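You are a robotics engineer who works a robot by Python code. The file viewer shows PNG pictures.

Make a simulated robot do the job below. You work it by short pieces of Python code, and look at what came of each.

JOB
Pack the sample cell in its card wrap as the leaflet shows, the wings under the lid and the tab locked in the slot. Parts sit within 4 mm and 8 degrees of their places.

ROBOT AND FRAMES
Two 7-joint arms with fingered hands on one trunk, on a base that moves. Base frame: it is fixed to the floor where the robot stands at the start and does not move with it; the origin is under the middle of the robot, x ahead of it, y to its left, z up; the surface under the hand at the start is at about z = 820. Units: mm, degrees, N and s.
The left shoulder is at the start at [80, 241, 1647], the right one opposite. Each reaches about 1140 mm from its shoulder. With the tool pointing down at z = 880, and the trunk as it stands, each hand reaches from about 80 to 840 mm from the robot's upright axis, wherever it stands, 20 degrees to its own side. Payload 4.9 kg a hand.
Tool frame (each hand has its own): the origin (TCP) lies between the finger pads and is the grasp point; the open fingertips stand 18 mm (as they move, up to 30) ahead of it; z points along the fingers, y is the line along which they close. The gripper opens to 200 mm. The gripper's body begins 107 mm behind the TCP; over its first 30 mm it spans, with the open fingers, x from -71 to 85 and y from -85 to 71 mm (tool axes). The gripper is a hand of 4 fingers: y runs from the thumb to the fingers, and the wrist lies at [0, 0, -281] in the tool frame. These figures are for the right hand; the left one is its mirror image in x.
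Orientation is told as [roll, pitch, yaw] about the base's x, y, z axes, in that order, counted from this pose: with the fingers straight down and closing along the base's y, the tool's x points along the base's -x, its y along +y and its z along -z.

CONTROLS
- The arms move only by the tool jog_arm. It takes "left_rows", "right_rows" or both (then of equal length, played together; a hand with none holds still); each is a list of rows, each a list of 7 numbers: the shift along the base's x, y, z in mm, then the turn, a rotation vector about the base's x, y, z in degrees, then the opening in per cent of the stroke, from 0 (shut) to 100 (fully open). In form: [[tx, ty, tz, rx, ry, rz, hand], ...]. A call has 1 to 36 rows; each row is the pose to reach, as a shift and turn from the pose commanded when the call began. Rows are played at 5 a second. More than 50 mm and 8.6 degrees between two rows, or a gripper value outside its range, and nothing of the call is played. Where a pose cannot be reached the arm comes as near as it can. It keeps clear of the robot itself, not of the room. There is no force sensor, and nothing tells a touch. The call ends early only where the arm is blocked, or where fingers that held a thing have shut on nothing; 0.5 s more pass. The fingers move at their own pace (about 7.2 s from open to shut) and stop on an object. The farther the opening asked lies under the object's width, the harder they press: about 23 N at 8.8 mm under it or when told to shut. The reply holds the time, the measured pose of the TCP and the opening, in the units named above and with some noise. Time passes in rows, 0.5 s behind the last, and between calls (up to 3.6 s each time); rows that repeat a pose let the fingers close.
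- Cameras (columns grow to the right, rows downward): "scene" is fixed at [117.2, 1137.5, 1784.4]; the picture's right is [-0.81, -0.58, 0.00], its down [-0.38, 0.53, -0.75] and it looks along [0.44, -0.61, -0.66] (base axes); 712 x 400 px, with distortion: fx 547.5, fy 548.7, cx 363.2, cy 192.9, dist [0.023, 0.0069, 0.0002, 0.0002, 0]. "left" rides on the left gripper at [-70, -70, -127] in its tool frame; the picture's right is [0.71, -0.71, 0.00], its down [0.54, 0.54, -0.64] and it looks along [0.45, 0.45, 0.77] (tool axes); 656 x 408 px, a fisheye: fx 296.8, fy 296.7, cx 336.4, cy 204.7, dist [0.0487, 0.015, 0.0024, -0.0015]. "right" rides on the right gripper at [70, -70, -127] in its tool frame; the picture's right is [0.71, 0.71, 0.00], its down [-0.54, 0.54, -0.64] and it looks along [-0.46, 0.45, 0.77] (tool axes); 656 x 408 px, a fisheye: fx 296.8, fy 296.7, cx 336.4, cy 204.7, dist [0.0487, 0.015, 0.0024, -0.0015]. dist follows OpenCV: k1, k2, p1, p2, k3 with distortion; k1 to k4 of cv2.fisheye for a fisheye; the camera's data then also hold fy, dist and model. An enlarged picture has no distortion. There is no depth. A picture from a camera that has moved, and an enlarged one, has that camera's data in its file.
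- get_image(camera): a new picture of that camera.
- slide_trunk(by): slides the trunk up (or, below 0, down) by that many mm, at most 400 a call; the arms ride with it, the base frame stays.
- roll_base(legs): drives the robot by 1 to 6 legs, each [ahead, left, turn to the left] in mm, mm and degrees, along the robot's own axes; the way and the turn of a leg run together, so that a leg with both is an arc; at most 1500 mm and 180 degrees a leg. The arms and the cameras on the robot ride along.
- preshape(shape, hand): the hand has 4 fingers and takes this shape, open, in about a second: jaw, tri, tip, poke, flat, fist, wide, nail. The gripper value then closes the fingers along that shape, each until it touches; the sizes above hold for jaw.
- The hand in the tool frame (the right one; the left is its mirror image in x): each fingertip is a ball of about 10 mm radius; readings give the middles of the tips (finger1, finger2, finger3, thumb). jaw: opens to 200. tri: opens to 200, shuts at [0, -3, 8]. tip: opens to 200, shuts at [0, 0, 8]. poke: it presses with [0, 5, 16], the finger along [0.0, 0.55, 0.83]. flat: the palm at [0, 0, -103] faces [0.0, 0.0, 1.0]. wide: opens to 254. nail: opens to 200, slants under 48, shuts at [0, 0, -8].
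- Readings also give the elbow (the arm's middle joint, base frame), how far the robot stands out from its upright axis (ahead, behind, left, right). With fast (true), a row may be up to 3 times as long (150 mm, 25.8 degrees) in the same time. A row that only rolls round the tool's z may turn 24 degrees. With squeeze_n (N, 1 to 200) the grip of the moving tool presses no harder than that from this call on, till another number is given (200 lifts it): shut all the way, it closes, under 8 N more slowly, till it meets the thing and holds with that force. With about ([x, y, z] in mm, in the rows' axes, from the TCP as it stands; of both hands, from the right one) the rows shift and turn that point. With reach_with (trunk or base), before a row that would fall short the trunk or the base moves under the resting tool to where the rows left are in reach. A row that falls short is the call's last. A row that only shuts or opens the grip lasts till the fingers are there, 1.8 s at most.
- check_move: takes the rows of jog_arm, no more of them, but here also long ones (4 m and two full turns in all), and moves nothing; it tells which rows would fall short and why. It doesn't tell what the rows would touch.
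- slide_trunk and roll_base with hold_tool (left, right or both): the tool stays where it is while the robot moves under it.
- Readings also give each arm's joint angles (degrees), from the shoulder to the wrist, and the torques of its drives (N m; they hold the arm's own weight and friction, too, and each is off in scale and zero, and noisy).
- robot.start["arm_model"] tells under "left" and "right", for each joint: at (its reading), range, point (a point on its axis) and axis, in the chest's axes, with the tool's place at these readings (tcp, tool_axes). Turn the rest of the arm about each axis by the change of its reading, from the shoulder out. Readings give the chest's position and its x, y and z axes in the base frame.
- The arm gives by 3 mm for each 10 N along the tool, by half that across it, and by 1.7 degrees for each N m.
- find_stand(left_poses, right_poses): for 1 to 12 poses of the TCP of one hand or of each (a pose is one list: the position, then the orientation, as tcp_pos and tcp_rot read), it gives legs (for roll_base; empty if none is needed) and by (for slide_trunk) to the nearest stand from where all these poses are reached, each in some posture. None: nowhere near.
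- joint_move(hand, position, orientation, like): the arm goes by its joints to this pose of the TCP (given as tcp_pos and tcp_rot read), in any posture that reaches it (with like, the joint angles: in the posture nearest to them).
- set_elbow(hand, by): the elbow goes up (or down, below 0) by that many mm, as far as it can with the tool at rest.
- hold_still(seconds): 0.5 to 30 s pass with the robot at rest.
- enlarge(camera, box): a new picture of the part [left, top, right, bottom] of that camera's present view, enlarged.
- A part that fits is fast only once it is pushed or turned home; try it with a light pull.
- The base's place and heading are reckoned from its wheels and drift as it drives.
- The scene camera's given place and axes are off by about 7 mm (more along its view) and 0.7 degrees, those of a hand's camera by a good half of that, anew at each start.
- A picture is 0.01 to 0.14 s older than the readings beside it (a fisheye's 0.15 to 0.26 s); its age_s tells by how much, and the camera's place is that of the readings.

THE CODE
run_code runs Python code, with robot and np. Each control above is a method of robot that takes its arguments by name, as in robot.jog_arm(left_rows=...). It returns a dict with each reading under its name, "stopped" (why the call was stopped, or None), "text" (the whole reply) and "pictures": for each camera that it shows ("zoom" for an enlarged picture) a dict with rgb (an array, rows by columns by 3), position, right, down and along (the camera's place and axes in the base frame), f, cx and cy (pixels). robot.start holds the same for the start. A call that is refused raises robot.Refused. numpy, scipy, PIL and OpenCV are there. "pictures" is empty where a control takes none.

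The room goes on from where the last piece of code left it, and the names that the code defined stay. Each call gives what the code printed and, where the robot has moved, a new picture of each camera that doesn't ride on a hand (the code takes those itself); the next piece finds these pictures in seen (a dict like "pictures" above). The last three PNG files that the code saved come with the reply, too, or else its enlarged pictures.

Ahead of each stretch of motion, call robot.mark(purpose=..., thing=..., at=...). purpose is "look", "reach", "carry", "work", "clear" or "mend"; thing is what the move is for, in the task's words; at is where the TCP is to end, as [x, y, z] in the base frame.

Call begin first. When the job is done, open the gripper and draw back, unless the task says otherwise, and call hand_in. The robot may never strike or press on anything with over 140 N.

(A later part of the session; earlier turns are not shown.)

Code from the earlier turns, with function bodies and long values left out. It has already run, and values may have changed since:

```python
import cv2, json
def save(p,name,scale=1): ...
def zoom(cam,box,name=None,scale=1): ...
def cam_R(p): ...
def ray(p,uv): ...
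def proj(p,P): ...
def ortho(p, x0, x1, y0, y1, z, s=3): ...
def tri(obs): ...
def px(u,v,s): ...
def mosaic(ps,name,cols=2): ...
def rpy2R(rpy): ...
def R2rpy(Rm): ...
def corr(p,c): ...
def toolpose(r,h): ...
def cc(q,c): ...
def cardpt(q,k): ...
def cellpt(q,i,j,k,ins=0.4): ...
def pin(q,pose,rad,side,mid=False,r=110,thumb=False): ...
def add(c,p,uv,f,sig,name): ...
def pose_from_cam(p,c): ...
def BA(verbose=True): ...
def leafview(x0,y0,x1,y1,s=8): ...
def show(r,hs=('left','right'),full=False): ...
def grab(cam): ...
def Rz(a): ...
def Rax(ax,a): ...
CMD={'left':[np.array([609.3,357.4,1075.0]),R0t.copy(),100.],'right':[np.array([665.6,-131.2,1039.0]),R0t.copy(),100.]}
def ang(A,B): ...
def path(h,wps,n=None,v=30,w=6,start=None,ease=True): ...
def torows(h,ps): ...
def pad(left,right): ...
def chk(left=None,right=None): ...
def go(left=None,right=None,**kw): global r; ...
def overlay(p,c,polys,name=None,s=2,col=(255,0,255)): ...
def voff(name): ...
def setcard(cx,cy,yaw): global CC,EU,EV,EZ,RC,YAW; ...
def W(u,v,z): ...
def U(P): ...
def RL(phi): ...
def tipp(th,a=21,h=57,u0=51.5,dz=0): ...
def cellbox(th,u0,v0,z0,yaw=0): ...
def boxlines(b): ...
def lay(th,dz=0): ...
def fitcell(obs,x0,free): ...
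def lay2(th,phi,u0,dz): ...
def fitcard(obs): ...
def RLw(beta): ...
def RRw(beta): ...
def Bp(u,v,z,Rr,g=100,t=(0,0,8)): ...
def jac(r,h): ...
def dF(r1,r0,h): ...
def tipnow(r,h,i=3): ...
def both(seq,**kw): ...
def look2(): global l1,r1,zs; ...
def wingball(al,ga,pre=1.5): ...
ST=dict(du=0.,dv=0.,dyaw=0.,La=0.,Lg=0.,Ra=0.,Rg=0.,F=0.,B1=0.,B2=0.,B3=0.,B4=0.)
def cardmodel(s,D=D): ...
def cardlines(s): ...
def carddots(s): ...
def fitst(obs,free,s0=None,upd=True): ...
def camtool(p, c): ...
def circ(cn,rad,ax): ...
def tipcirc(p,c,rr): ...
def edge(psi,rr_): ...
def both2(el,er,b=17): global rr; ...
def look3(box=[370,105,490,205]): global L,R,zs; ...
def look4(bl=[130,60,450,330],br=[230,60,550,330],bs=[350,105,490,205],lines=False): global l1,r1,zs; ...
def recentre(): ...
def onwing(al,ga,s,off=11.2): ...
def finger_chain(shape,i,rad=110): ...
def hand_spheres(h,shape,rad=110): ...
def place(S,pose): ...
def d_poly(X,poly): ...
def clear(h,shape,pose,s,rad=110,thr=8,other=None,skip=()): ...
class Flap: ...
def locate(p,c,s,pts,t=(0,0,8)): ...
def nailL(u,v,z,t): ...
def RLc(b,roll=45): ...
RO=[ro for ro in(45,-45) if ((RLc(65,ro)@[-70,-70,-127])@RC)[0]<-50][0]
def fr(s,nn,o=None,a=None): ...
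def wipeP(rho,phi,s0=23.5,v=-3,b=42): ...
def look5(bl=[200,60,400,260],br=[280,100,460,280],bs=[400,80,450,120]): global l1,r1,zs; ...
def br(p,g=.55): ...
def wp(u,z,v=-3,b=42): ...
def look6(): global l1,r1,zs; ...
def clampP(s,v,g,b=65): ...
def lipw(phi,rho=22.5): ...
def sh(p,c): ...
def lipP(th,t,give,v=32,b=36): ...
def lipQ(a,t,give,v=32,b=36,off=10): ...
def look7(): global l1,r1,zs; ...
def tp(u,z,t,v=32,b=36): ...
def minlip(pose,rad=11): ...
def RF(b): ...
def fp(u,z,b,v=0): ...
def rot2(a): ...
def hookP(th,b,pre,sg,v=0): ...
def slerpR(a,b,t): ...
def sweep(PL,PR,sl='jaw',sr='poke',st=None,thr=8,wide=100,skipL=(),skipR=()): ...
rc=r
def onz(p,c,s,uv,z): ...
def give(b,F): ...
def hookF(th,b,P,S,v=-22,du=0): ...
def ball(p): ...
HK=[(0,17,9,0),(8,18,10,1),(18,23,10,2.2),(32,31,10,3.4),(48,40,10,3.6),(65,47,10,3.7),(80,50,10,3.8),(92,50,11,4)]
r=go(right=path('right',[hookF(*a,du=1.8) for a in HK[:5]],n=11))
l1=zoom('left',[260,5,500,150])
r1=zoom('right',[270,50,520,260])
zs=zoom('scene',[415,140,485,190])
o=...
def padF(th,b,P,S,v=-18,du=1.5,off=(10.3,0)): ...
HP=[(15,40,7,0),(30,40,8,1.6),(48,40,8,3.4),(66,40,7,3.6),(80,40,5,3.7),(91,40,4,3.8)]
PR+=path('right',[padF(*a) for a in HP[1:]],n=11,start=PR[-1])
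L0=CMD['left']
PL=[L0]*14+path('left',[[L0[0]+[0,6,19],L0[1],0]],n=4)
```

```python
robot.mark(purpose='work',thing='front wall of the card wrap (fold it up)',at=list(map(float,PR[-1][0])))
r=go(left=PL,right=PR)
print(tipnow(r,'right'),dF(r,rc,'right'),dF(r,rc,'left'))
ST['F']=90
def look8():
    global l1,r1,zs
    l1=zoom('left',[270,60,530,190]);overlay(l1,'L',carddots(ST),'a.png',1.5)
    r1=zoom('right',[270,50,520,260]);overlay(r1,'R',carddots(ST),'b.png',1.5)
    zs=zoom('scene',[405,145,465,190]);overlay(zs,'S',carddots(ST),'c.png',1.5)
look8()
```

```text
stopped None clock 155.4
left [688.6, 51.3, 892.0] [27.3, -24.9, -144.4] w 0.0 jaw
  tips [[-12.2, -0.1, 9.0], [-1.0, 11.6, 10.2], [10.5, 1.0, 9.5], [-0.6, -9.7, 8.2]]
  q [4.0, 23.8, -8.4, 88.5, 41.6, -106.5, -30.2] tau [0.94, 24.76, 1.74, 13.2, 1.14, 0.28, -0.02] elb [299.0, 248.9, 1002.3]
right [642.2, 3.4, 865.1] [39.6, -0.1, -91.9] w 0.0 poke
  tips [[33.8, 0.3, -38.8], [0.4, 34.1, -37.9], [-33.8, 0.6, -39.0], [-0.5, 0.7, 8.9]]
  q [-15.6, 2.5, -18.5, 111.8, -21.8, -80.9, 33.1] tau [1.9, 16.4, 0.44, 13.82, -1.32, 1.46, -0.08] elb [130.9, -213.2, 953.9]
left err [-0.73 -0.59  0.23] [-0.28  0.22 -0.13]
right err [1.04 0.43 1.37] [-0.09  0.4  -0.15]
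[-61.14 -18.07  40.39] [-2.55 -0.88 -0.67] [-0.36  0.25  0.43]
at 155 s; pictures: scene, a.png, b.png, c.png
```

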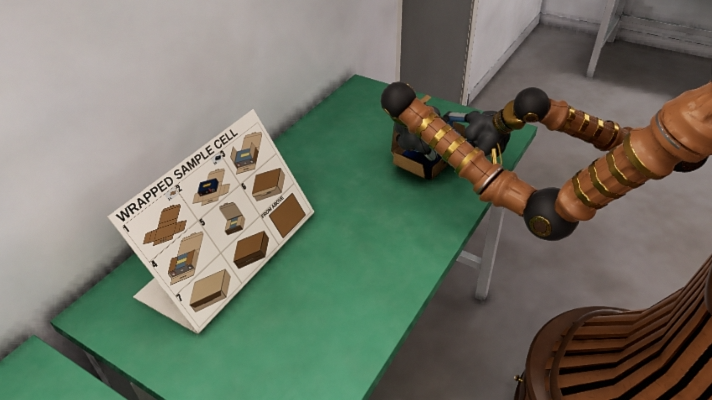

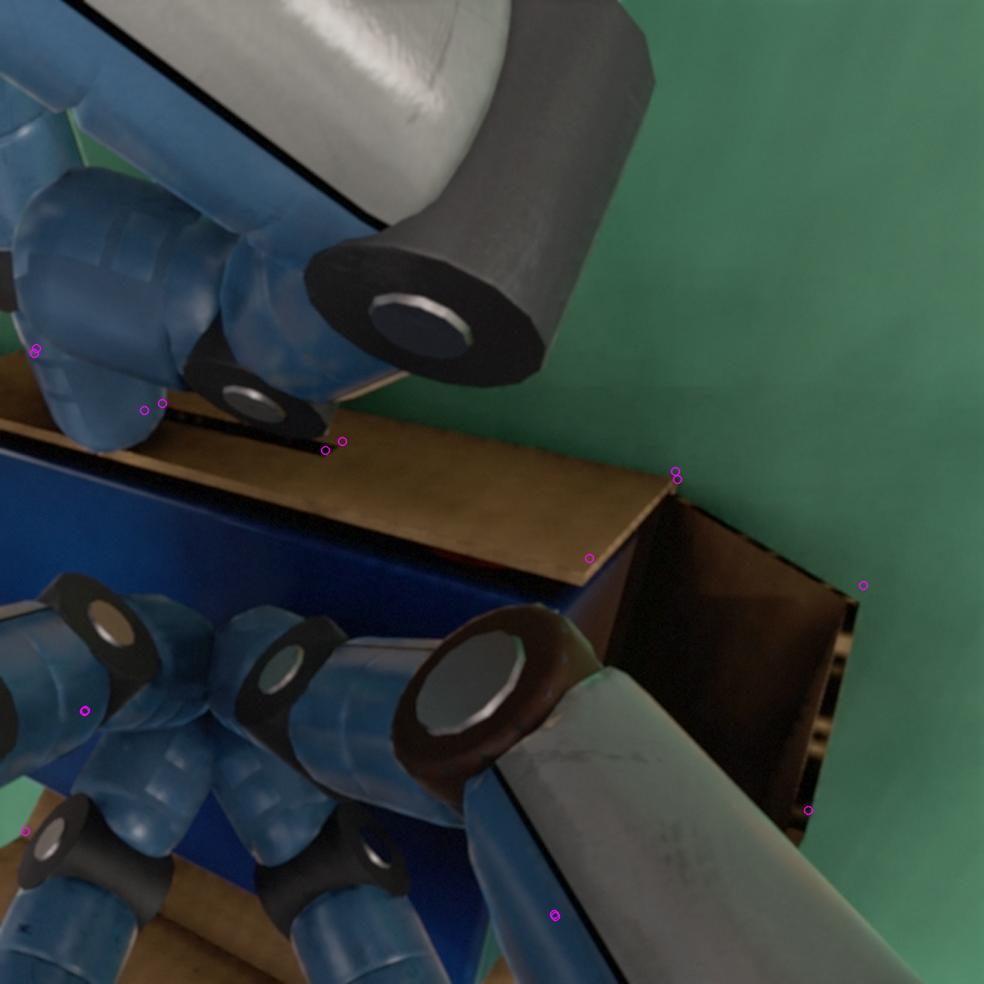

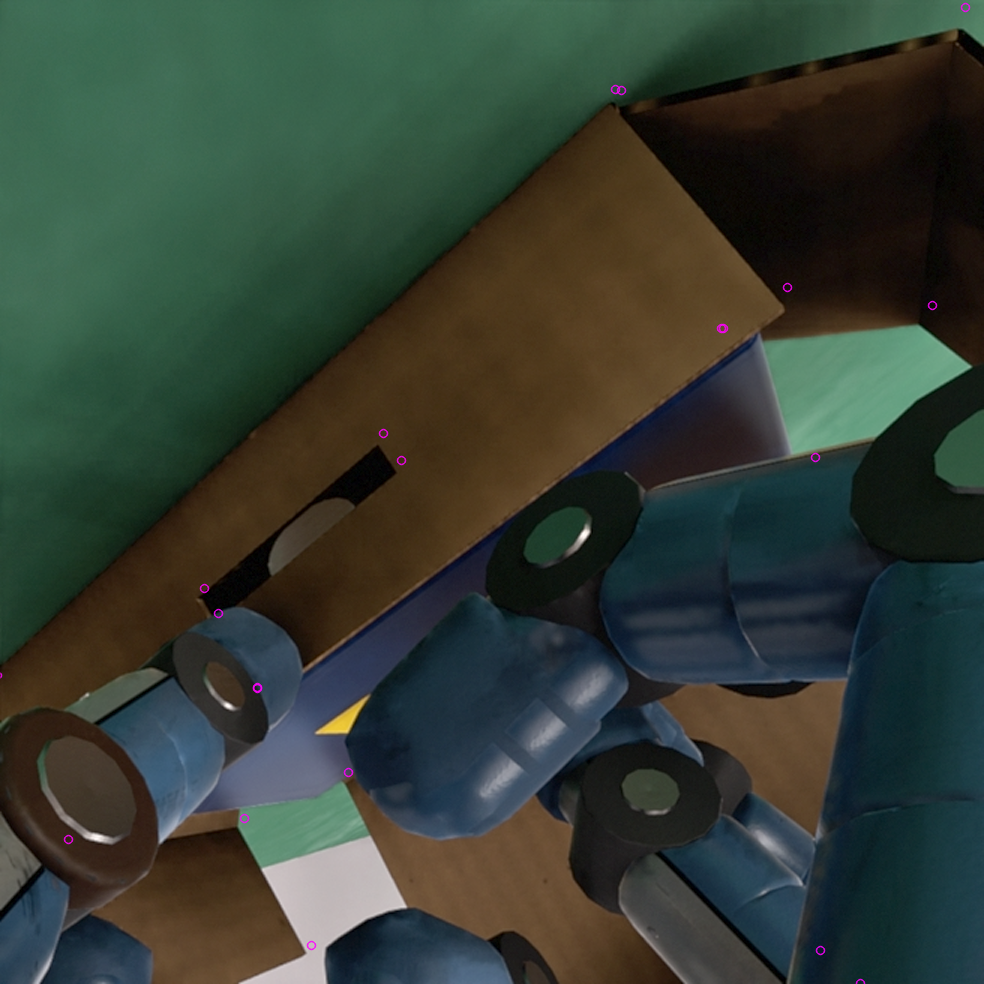

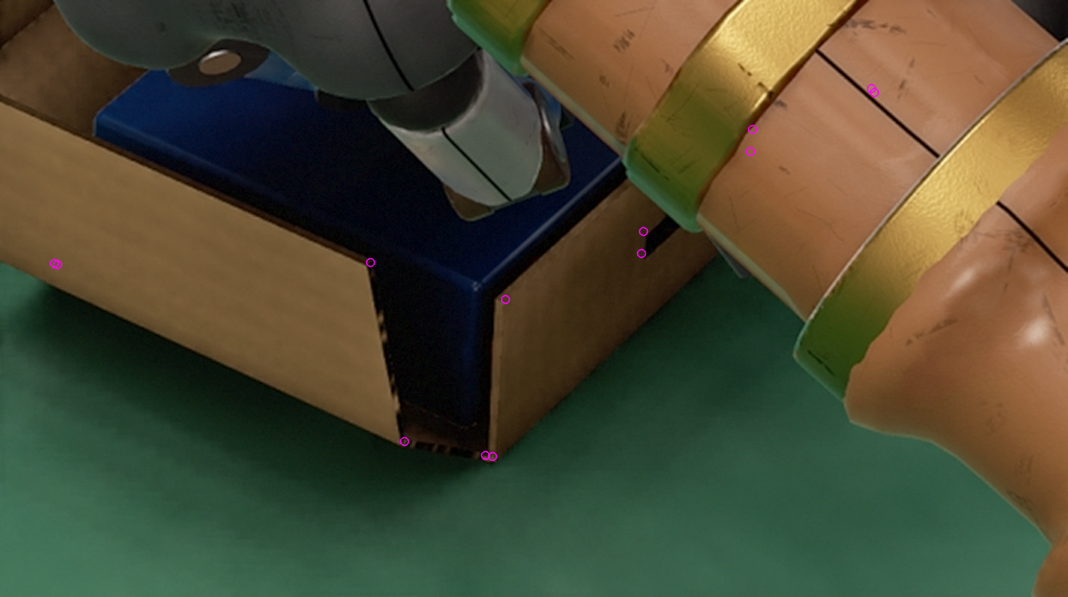

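```python
o=fitst([(l1,'L',1.5,{'fL':(582,584),'f0L':(675,483),'sbL':(327,452),'Lc_f':(856,603)}),
(r1,'R',1.5,{'fL':(783,311),'f0L':(614,104),'Lc_f':(959,35),'saL':(378,446),'sbL':(397,471),'Rw_b':(306,953)}),
(zs,'S',1.5,{'fL':(497,297),'f0L':(493,458),'Lc_f':(402,443),'Lw_f':(369,263)})],['du','dv','dyaw','F','La','Lg'],upd=False)
def cellS(p,s,uv,uvb):
    print('cell corner',onz(p,'S',s,uv,40.4),'back',onz(p,'S',s,uvb,40.4))
cellS(zs,1.5,(476,288),(96,116))
zs0=zs;l10=l1
r=go(right=path('right',[fp(-57.2,32.5,40,-18)],n=5))
print(tipnow(r,'right'),dF(r,rc,'right'))
ST['F']=98
look8()
```

```text
{'du': -0.82, 'dv': -0.65, 'dyaw': -0.74, 'F': 92.33, 'La': 38.24, 'Lg': 45.92} res [ 0.5 -0.8 -0.2 -0.5 -0.5  1.5  0.2 -0.5  0.  -0.4 -0.4  0.3 -0.1 -0.4  0.7 -0.2  0.5  0.2 -0.8  0.1  0.2  0.2 -0.3 -0.   0.1 -0.5 -0.2 -0.2] voff [ 0.3 -0.2  0.4 -1.2 -0.2 -0.6 -0.7  1.6 -1.2]
cell corner [-46.77  75.42  40.4 ] back [48.8  73.46 40.4 ]
stopped None clock 156.9
right [645.1, 5.2, 859.5] [39.7, -0.1, -91.9] w 0.0 poke
  tips [[33.8, 0.3, -38.8], [0.4, 34.1, -37.9], [-33.8, 0.6, -39.0], [0.2, 0.3, 9.0]]
  q [-15.5, 2.8, -18.4, 110.7, -21.7, -80.0, 33.2] tau [3.31, 16.84, 2.13, 12.4, -0.97, 1.48, -0.09] elb [137.2, -211.5, 951.2]
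right err [-2.09  2.41  2.57] [-0.09  0.3  -0.15]
[-58.52 -15.48  34.47] [-6.79 -1.03  3.53]
at 157 s; pictures: scene, a.png, b.png, c.png
```

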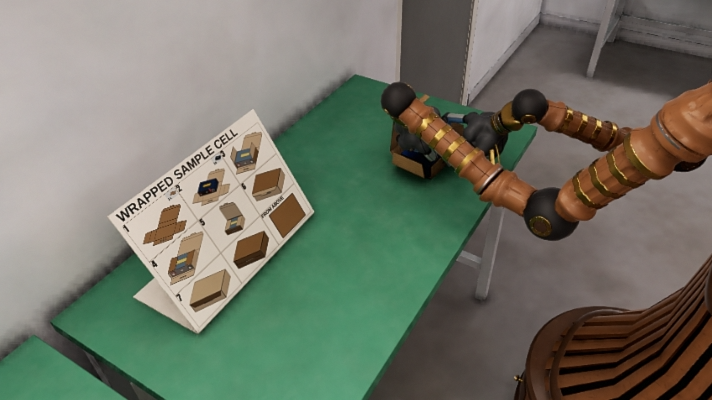

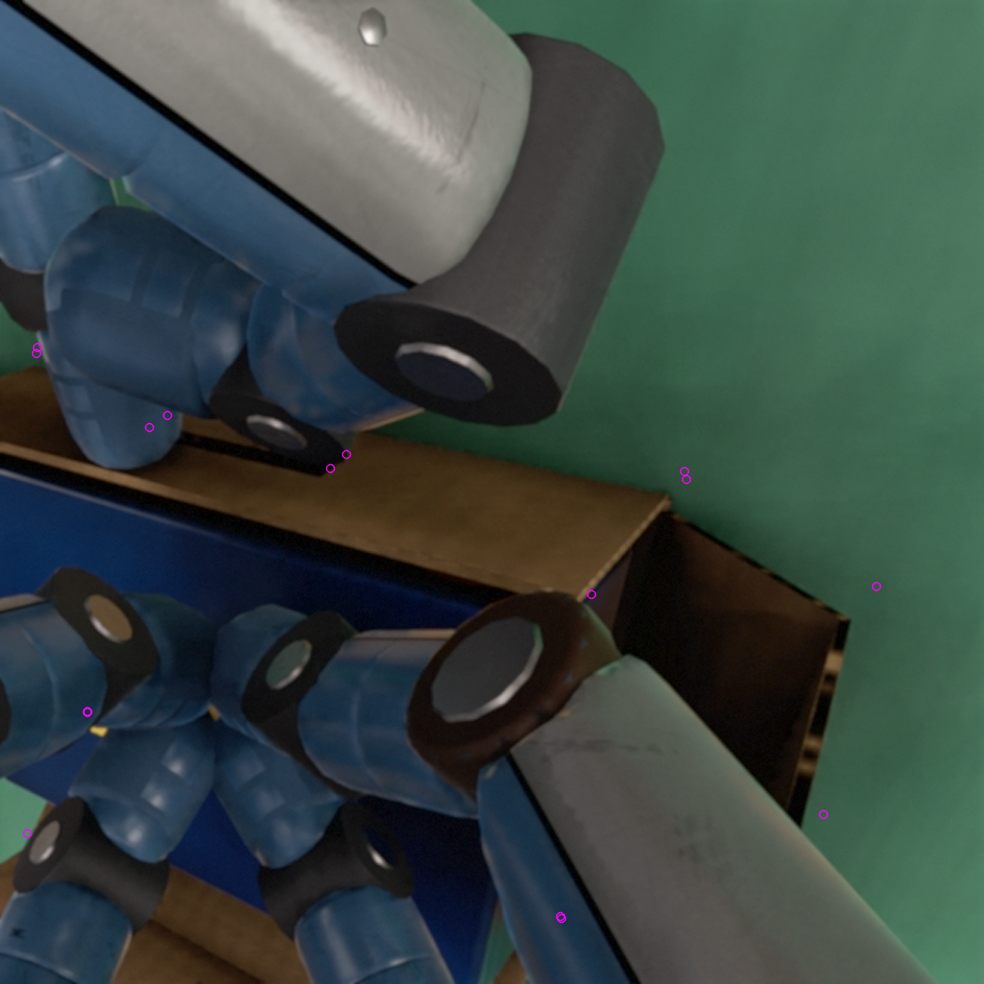

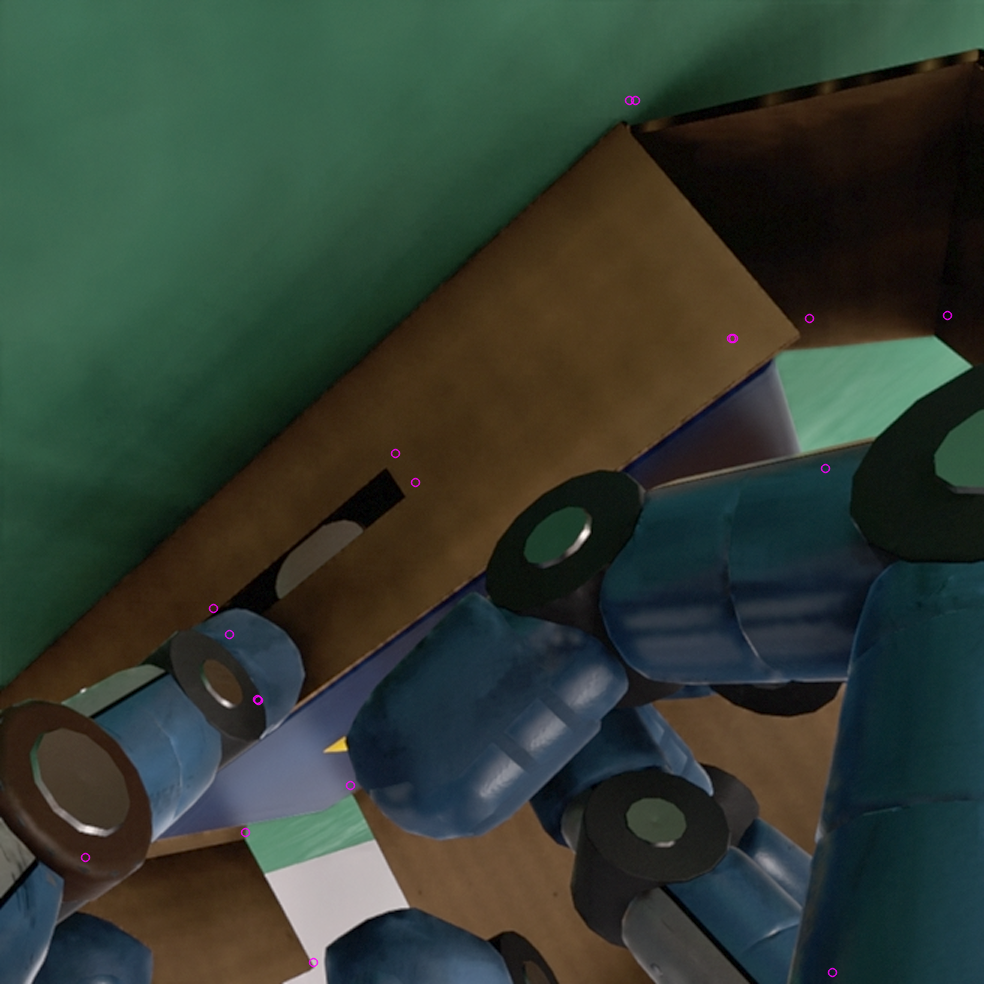

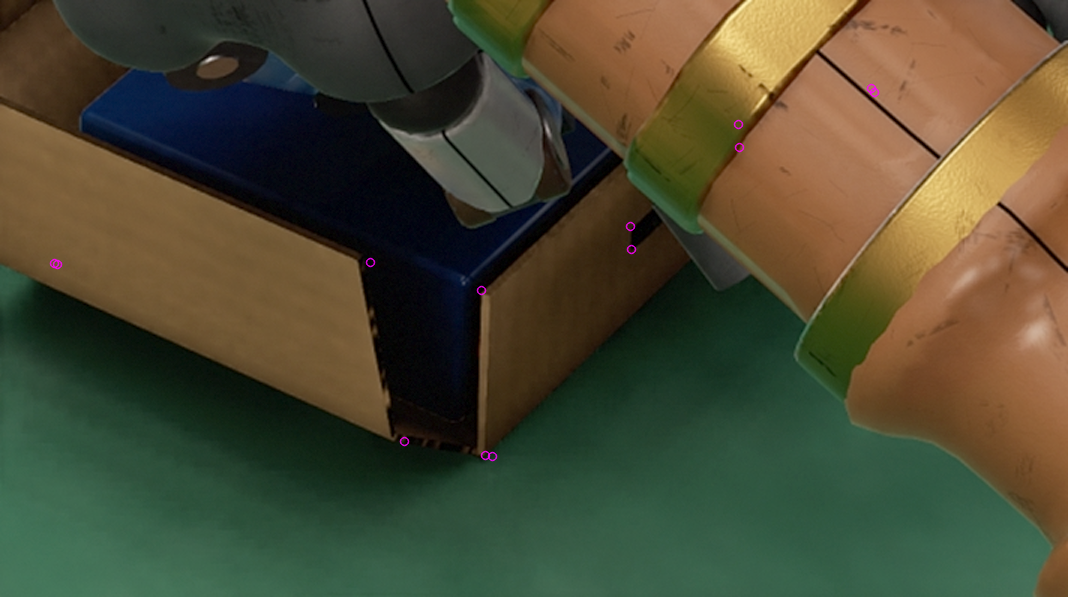

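```python
def shift(pa,pb,box,s):
    A=cv2.cvtColor(np.asarray(pa['rgb']).astype(np.uint8),cv2.COLOR_RGB2GRAY).astype(np.float32)**.6;B=cv2.cvtColor(np.asarray(pb['rgb']).astype(np.uint8),cv2.COLOR_RGB2GRAY).astype(np.float32)**.6
    k=4;A=cv2.resize(A,None,fx=k,fy=k,interpolation=cv2.INTER_CUBIC);B=cv2.resize(B,None,fx=k,fy=k,interpolation=cv2.INTER_CUBIC)
    x0,y0,x1,y1=[int(v/s*k) for v in box];m=25*k
    X0,Y0=max(0,x0-m),max(0,y0-m);c=cv2.matchTemplate(B[Y0:y1+m,X0:x1+m],A[y0:y1,x0:x1],cv2.TM_CCOEFF_NORMED);_,mx,_,loc=cv2.minMaxLoc(c)
    return np.array([loc[0]+X0-x0,loc[1]+Y0-y0])/k*s,round(mx,2)
def mv(pa,pb,box,z,s=1.5):
    d,q=shift(pa,pb,box,s);c=np.array([box[0]+box[2],box[1]+box[3]])/2;return (onz(pb,'S',s,c+d,z)-onz(pa,'S',s,c,z))[:2],q
print('wing corner',mv(zs0,zs,[345,245,385,290],72),'wall corner',mv(zs0,zs,[375,425,425,462],28),'cell back',mv(zs0,zs,[80,95,120,125],41),'cell front',mv(zs0,zs,[455,275,484,305],41))
```

```text
wing corner (array([ 2.41, -0.31]), 1.0) wall corner (array([ 2.42, -0.28]), 0.98) cell back (array([3.  , 1.07]), 0.89) cell front (array([ 2.96, -0.11]), 0.95)
at 157 s; pictures: none, as the robot has not moved
```

```python
zs1=zs
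PR=path('right',[fp(-61,42,40,-14),fp(-59,50,40,-12)],n=3);PR+=path('right',[fp(-53,43,40,-12)],n=4,start=PR[-1])
r=go(right=PR)
print(tipnow(r,'right'),dF(r,rc,'right'))
look8()
print('wing corner',mv(zs0,zs,[345,245,385,290],72),'wall corner',mv(zs0,zs,[375,425,425,462],28),'cell back',mv(zs0,zs,[80,95,120,125],41),'cell front',mv(zs0,zs,[455,275,480,305],41))
```

```text
stopped None clock 158.8
right [650.7, 11.6, 871.5] [39.7, -0.1, -91.9] w 0.0 poke
  tips [[33.8, 0.3, -38.8], [0.4, 34.1, -37.9], [-33.8, 0.6, -39.0], [-0.5, 3.4, 7.2]]
  q [-15.9, 4.3, -18.7, 110.6, -21.5, -81.6, 33.5] tau [1.87, 15.07, 1.88, 12.64, -0.99, 1.2, 0.02] elb [146.1, -207.5, 956.1]
right err [-0.87  2.94  4.07] [-0.09  0.3  -0.15]
[-51.89  -9.61  49.83] [-3.93 -0.85  2.54]
wing corner (array([ 4.51, -0.41]), 1.0) wall corner (array([ 4.53, -0.2 ]), 0.98) cell back (array([7.01, 1.25]), 0.88) cell front (array([6.93, 0.05]), 0.96)
at 162 s; pictures: scene, a.png, b.png, c.png
```

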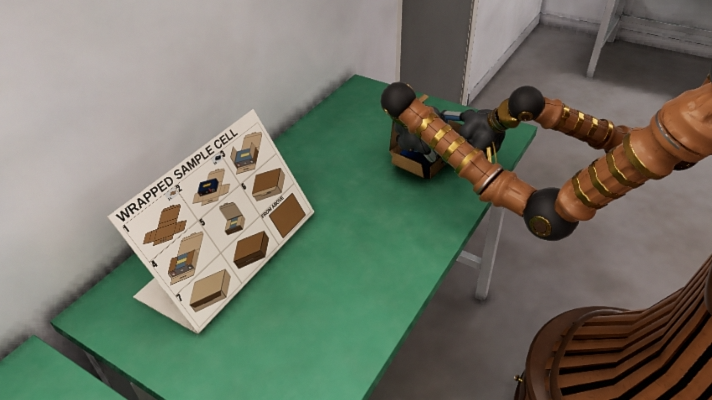

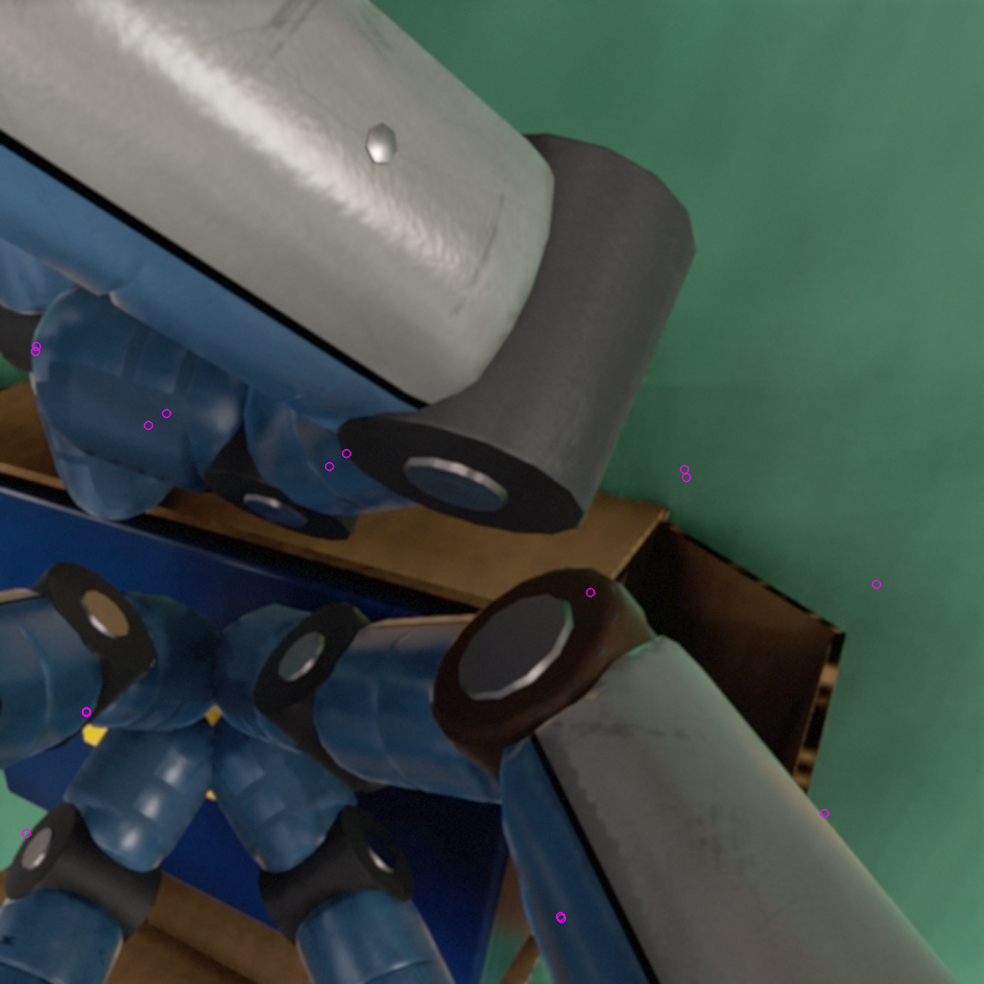

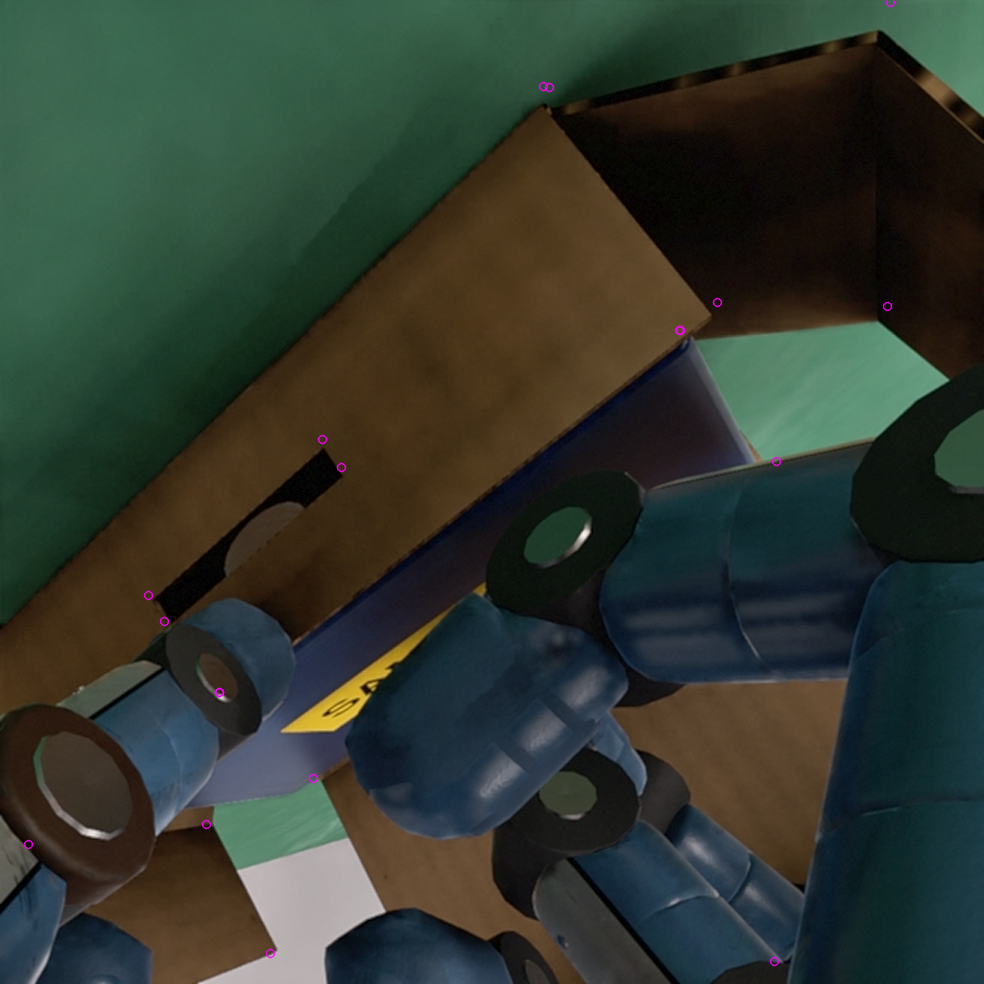

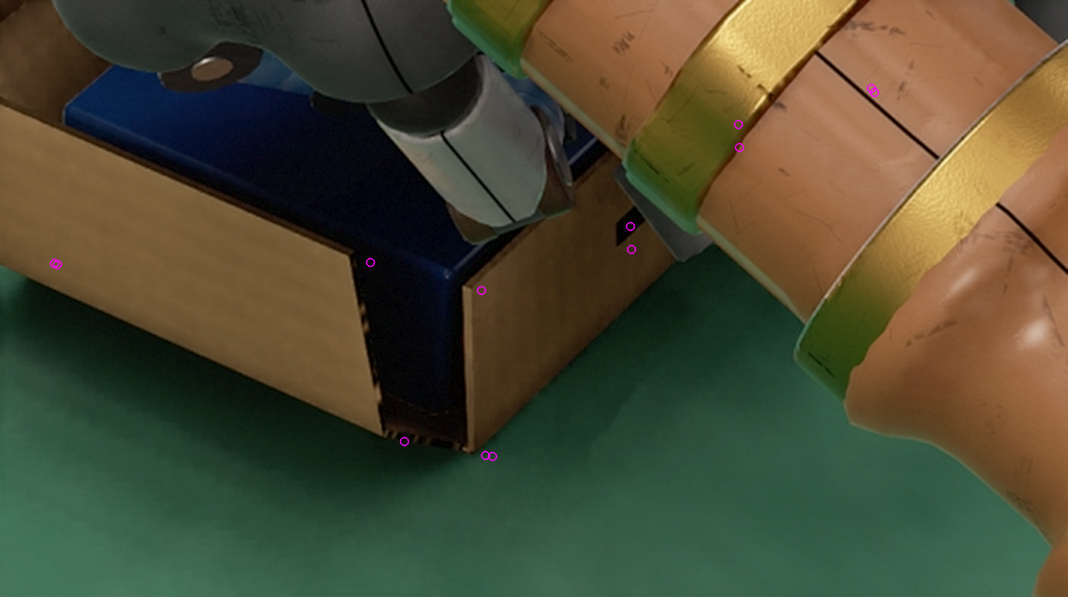

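```python
ST.update(du=3.7,dv=-.9,dyaw=-.5,F=54,La=38.2,Lg=46);recentre();print(CC,YAW)
for rad in(10,45,70,82,110,137): print(rad,np.round(finger_chain('wide',0,rad),1).tolist())
print(np.round(finger_chain('poke',1,110),1).tolist(),np.round(finger_chain('poke',3,110),1).tolist())
print(r['left_fingertips'])
```

```text
[713.72  17.86 818.3 ] -2.249999999999999
10 [[57.0, -120.0], [38.6, -48.7], [10.0, -15.7], [10.0, 8.0]]
45 [[57.0, -120.0], [74.0, -48.4], [45.0, -15.7], [45.0, 8.0]]
70 [[57.0, -120.0], [90.3, -54.4], [70.0, -15.7], [70.0, 8.0]]
82 [[57.0, -120.0], [95.5, -57.3], [82.0, -15.7], [82.0, 8.0]]
110 [[57.0, -120.0], [93.9, -56.3], [110.0, -15.7], [110.0, 8.0]]
137 [[57.0, -120.0], [110.7, -69.6], [124.5, -28.2], [137.0, -8.0]]
[[57.0, -120.0], [91.5, -55.0], [55.5, -30.0], [34.0, -38.5]] [[57.0, -120.0], [33.0, -50.5], [13.0, -11.7], [0.0, 8.0]]
[[-11.6, -0.4, 8.2], [-0.9, 12.5, 6.8], [10.4, 0.4, 7.6], [-0.4, -12.0, 7.1]]
at 162 s; pictures: none, as the robot has not moved
```

```python
def hold(vR,zR,vL,zL,u=-40,tau=11):
    S=np.hypot(vL-vR,zL-zR);rad=min(137,S/2**.5);zt=finger_chain('wide',0,rad)[3][1]
    R0=Rax(EU,np.degrees(np.arctan2(zL-zR,vL-vR)))@RF(tau)
    return [W(u,(vR+vL)/2,(zR+zL)/2)-R0@[0,rad/2**.5,zt],R0@Rz(-45),(rad-10)/1.27]
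def lidp(u,z,v=-5,g=60,b=22,ga=0): return Bp(u,v,z,Rax(EV,ga)@RLc(b,RO),g,t=(0,-10-g,8))
def tipsof(p,h,shape):
    rad=10+p[2]*(1.27 if shape=='wide' else 1);zt=finger_chain(shape,0,rad)[3][1];sg=1 if h=='right' else -1
    return np.round([U(p[0]+p[1]@[a*rad,b*rad,zt]) for a,b in[(sg,0),(0,1),(-sg,0),(0,-1)]]).tolist()
H0=hold(-122,98,71,116,u=-45,tau=14);print(tipsof(H0,'right','wide'),ball(H0))
Lq=lidp(92,138);print(tipsof(Lq,'left','jaw'),Lq[0])
def Lc(u,v,z,b,g): return Bp(u,v,z,RLc(b,RO),g)
PL=path('left',[Lc(-26,32,130,34,0),Lc(0,25,182,30,0),Lc(70,-10,200,25,0),[Lq[0]+[0,0,25],Lq[1],0],[Lq[0],Lq[1],0]],n=24)
for i,p in enumerate(PL): p[2]=min(60,2.8*max(0,i-1))
PR=path('right',[fp(-85,50,38,-14),[H0[0],H0[1],100]],n=14)
sweep(PL,PR,thr=12)
print('wide',clear('right','wide',H0,ST,rad=137,other=('left','jaw',PL[-1],70),thr=15))
chk(PL,PR)
```

```text
[[-233.0, 75.0, 69.0], [-45.0, 71.0, 116.0], [-45.0, -122.0, 98.0], [-233.0, -118.0, 51.0]] [-135.1  -21.9   68.2]
[[92.0, -97.0, 175.0], [191.0, -97.0, 175.0], [191.0, -5.0, 138.0], [92.0, -5.0, 138.0]] [853.23 -35.55 982.26]
0 L [] R ['th.1-front 10', 'th.2-front 2']
1 L [] R ['th.2-front 4']
2 L [] R ['th.2-front 10']
3 L [] R ['f2.0-other_f1.1 19', 'f2.1-other_f1.1 19']
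4 L [] R ['f2.0-other_f1.1 15', 'f2.1-other_f1.1 15']
5 L [] R ['f2.0-other_f1.1 14', 'f2.1-other_f1.1 14']
6 L [] R ['f2.0-other_f1.2 12', 'f2.1-other_f1.2 12']
7 L [] R ['f2.0-other_f1.2 19', 'f2.1-other_f1.2 19']
22 L ['th.2-lid 11', 'th.2-lip 11'] R []
23 L ['th.2-lid 9', 'th.2-lip 10'] R []
wide []
24 every row is in reach
left fingertips at the last pose, as now bent (base frame): [[844.0, -46.0, 978.0], [860.0, -47.0, 979.0], [861.0, -32.0, 972.0], [844.0, -30.0, 972.0]]
right fingertips at the last pose, as now bent (base frame): [[544.0, 25.0, 929.0], [591.0, 22.0, 940.0], [589.0, -26.0, 936.0], [580.0, 5.0, 889.0]]
at 164 s; pictures: scene
```

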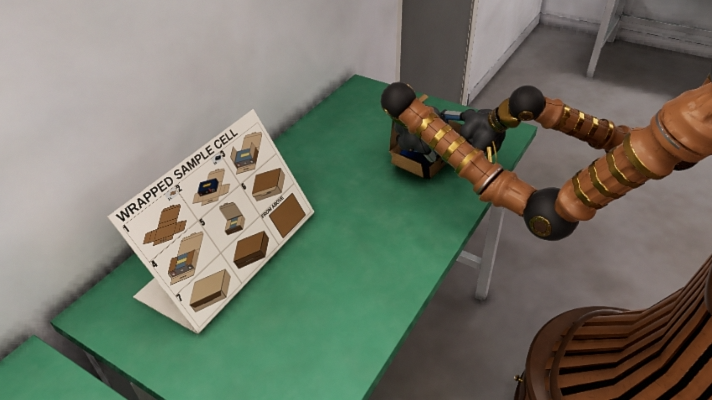

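```python
H0=hold(-122,104,71,122,u=-56,tau=14)
Lq=lidp(98,142)
PL=path('left',[Lc(-26,32,130,34,0),Lc(0,25,182,30,0),Lc(70,-10,200,25,0),[Lq[0]+[0,0,25],Lq[1],0],[Lq[0],Lq[1],0]],n=24)
for i,p in enumerate(PL): p[2]=min(60,3*max(0,i-3))
PR=path('right',[fp(-100,52,36,-15)],n=4,ease=False);PR+=path('right',[[H0[0],H0[1],100]],n=9,start=PR[-1])
sweep(PL,PR,thr=12)
robot.mark(purpose='reach',thing='wings and lid of the card wrap',at=list(map(float,H0[0])))
r=go(left=PL,right=PR)
r=robot.preshape(shape='wide',hand='right');rc=r;show(r)
l1=robot.get_image(camera='left')['pictures']['left'];r1=robot.get_image(camera='right')['pictures']['right'];zs=zoom('scene',[380,80,500,190])
overlay(l1,'L',carddots(ST),'a.png',1.8);overlay(r1,'R',carddots(ST),'b.png',1.8);overlay(zs,'S',carddots(ST),'c.png',1.6)
```

```text
0 L [] R ['th.1-front 8', 'th.2-front 2', 'th.2-cell 12']
1 L [] R ['th.2-front 1']
2 L [] R ['th.2-front 7']
6 L [] R ['f2.0-other_f1.2 15', 'f2.1-other_f1.2 15']
7 L [] R ['f2.0-other_f1.2 20', 'f2.1-other_f1.2 20']
stopped None clock 170.8
left [858.4, -35.9, 985.5] [16.0, -15.5, -139.4] w 119.5 jaw
  tips [[-68.7, 0.4, 7.2], [0.3, 68.6, 7.7], [69.4, -0.1, 7.2], [0.3, -69.6, 8.1]]
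  q [-2.1, 56.5, -24.5, 52.2, 41.8, -96.6, -21.3] tau [1.59, 36.67, 4.67, 13.27, 0.79, 0.15, 0.01] elb [473.9, 208.8, 1179.4]
right [565.3, 2.1, 900.6] [13.8, -6.1, -48.7] w 0.0 poke
  tips [[33.8, 0.3, -38.8], [0.4, 34.1, -37.9], [-33.8, 0.6, -39.0], [0.6, 1.0, 8.5]]
  q [-12.3, 9.3, -17.5, 117.9, -0.5, -111.8, -12.4] tau [1.91, 17.03, 1.1, 12.3, -0.31, 0.17, 0.01] elb [184.1, -203.8, 962.3]
left err [-0.83 -0.11 -0.76] [-0.13  0.07  0.03]
right err [0.4  1.01 0.4 ] [-0.02 -0.12 -0.06]
stopped None clock 171.7
left [858.3, -36.1, 985.6] [16.0, -15.5, -139.4] w 119.5 jaw
  tips [[-68.7, 0.4, 7.2], [0.3, 68.6, 7.7], [69.4, -0.1, 7.2], [0.3, -69.6, 8.1]]
  q [-2.1, 56.5, -24.5, 52.1, 41.8, -96.6, -21.3] tau [1.3, 36.56, 4.77, 13.05, 0.77, 0.15, -0.02] elb [473.9, 208.8, 1179.4]
right [565.2, 2.1, 900.7] [13.8, -6.1, -48.7] w 240.6 wide
  tips [[132.8, -0.6, -7.2], [-0.9, 134.7, -7.5], [-133.9, 0.3, -7.0], [-0.2, -133.8, -8.7]]
  q [-12.3, 9.3, -17.5, 117.9, -0.5, -111.8, -12.4] tau [1.47, 17.81, 0.5, 11.96, -0.3, 0.42, -0.13] elb [184.1, -203.8, 962.3]
at 172 s; pictures: scene, a.png, b.png, c.png
```

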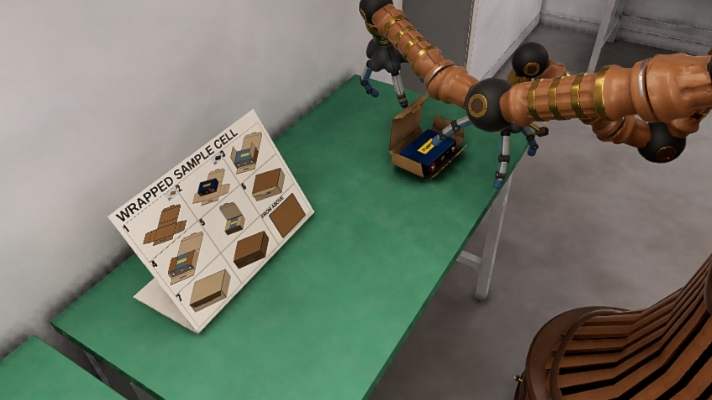

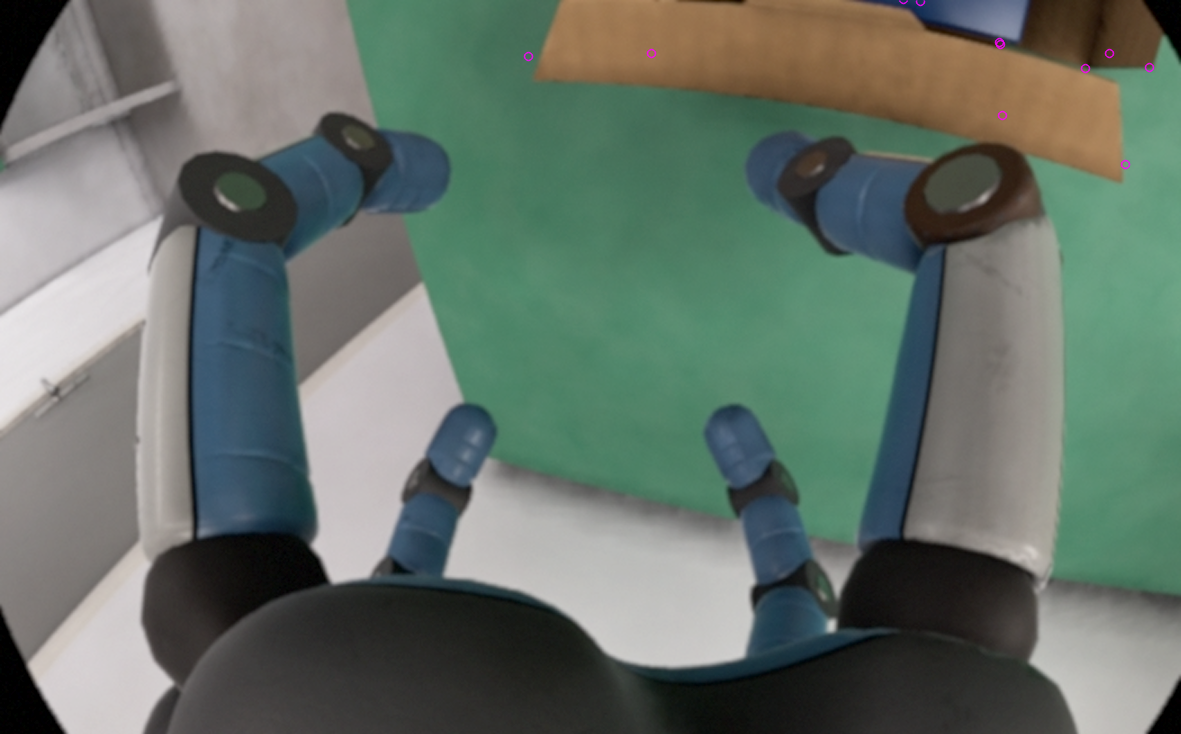

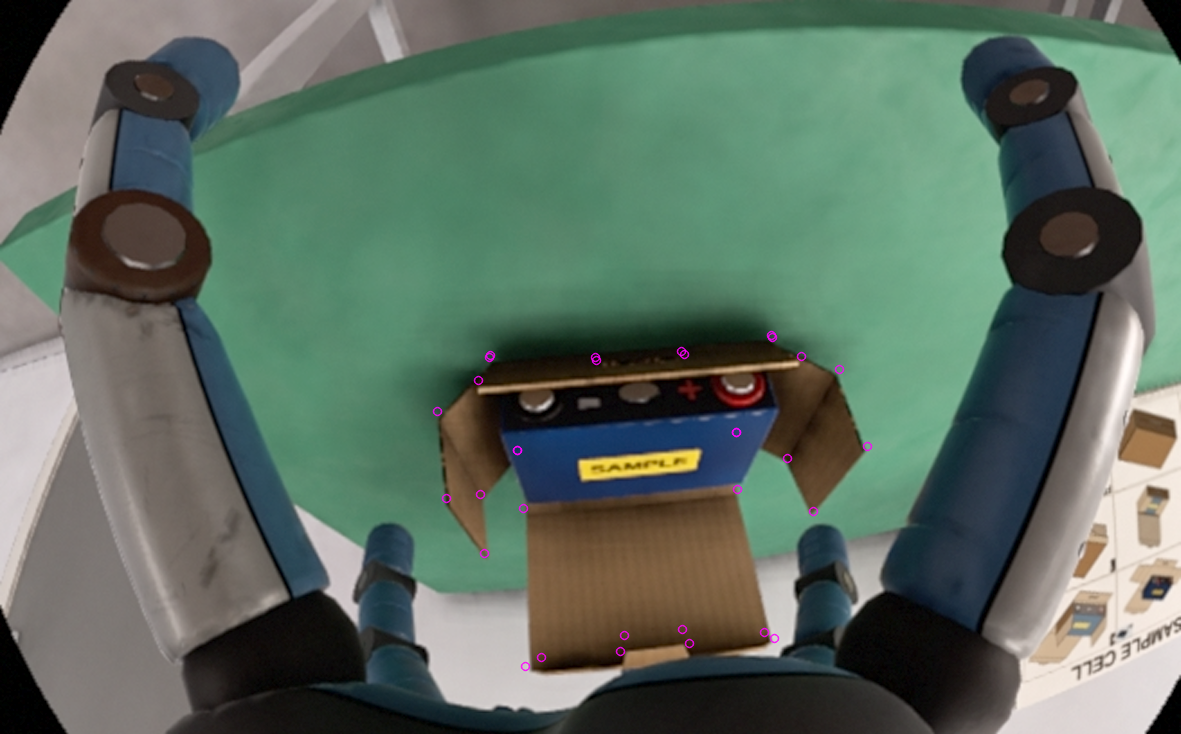

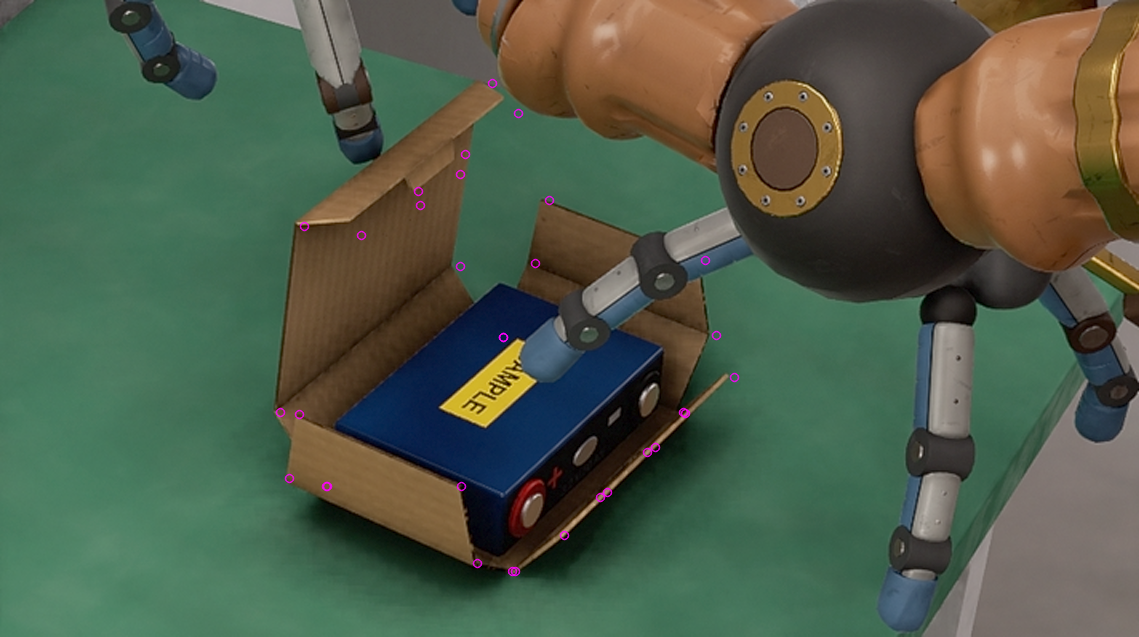

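```python
zs=zoom('scene',[386,88,474,184]);overlay(zs,'S',[],'a.png',2.6)
r1=zoom('right',[235,175,495,385]);overlay(r1,'R',[],'b.png',1.8)
l1=zoom('left',[280,0,640,120]);overlay(l1,'L',[],'c.png',1.8)
```

```text
at 172 s; pictures: a.png, b.png, c.png
```

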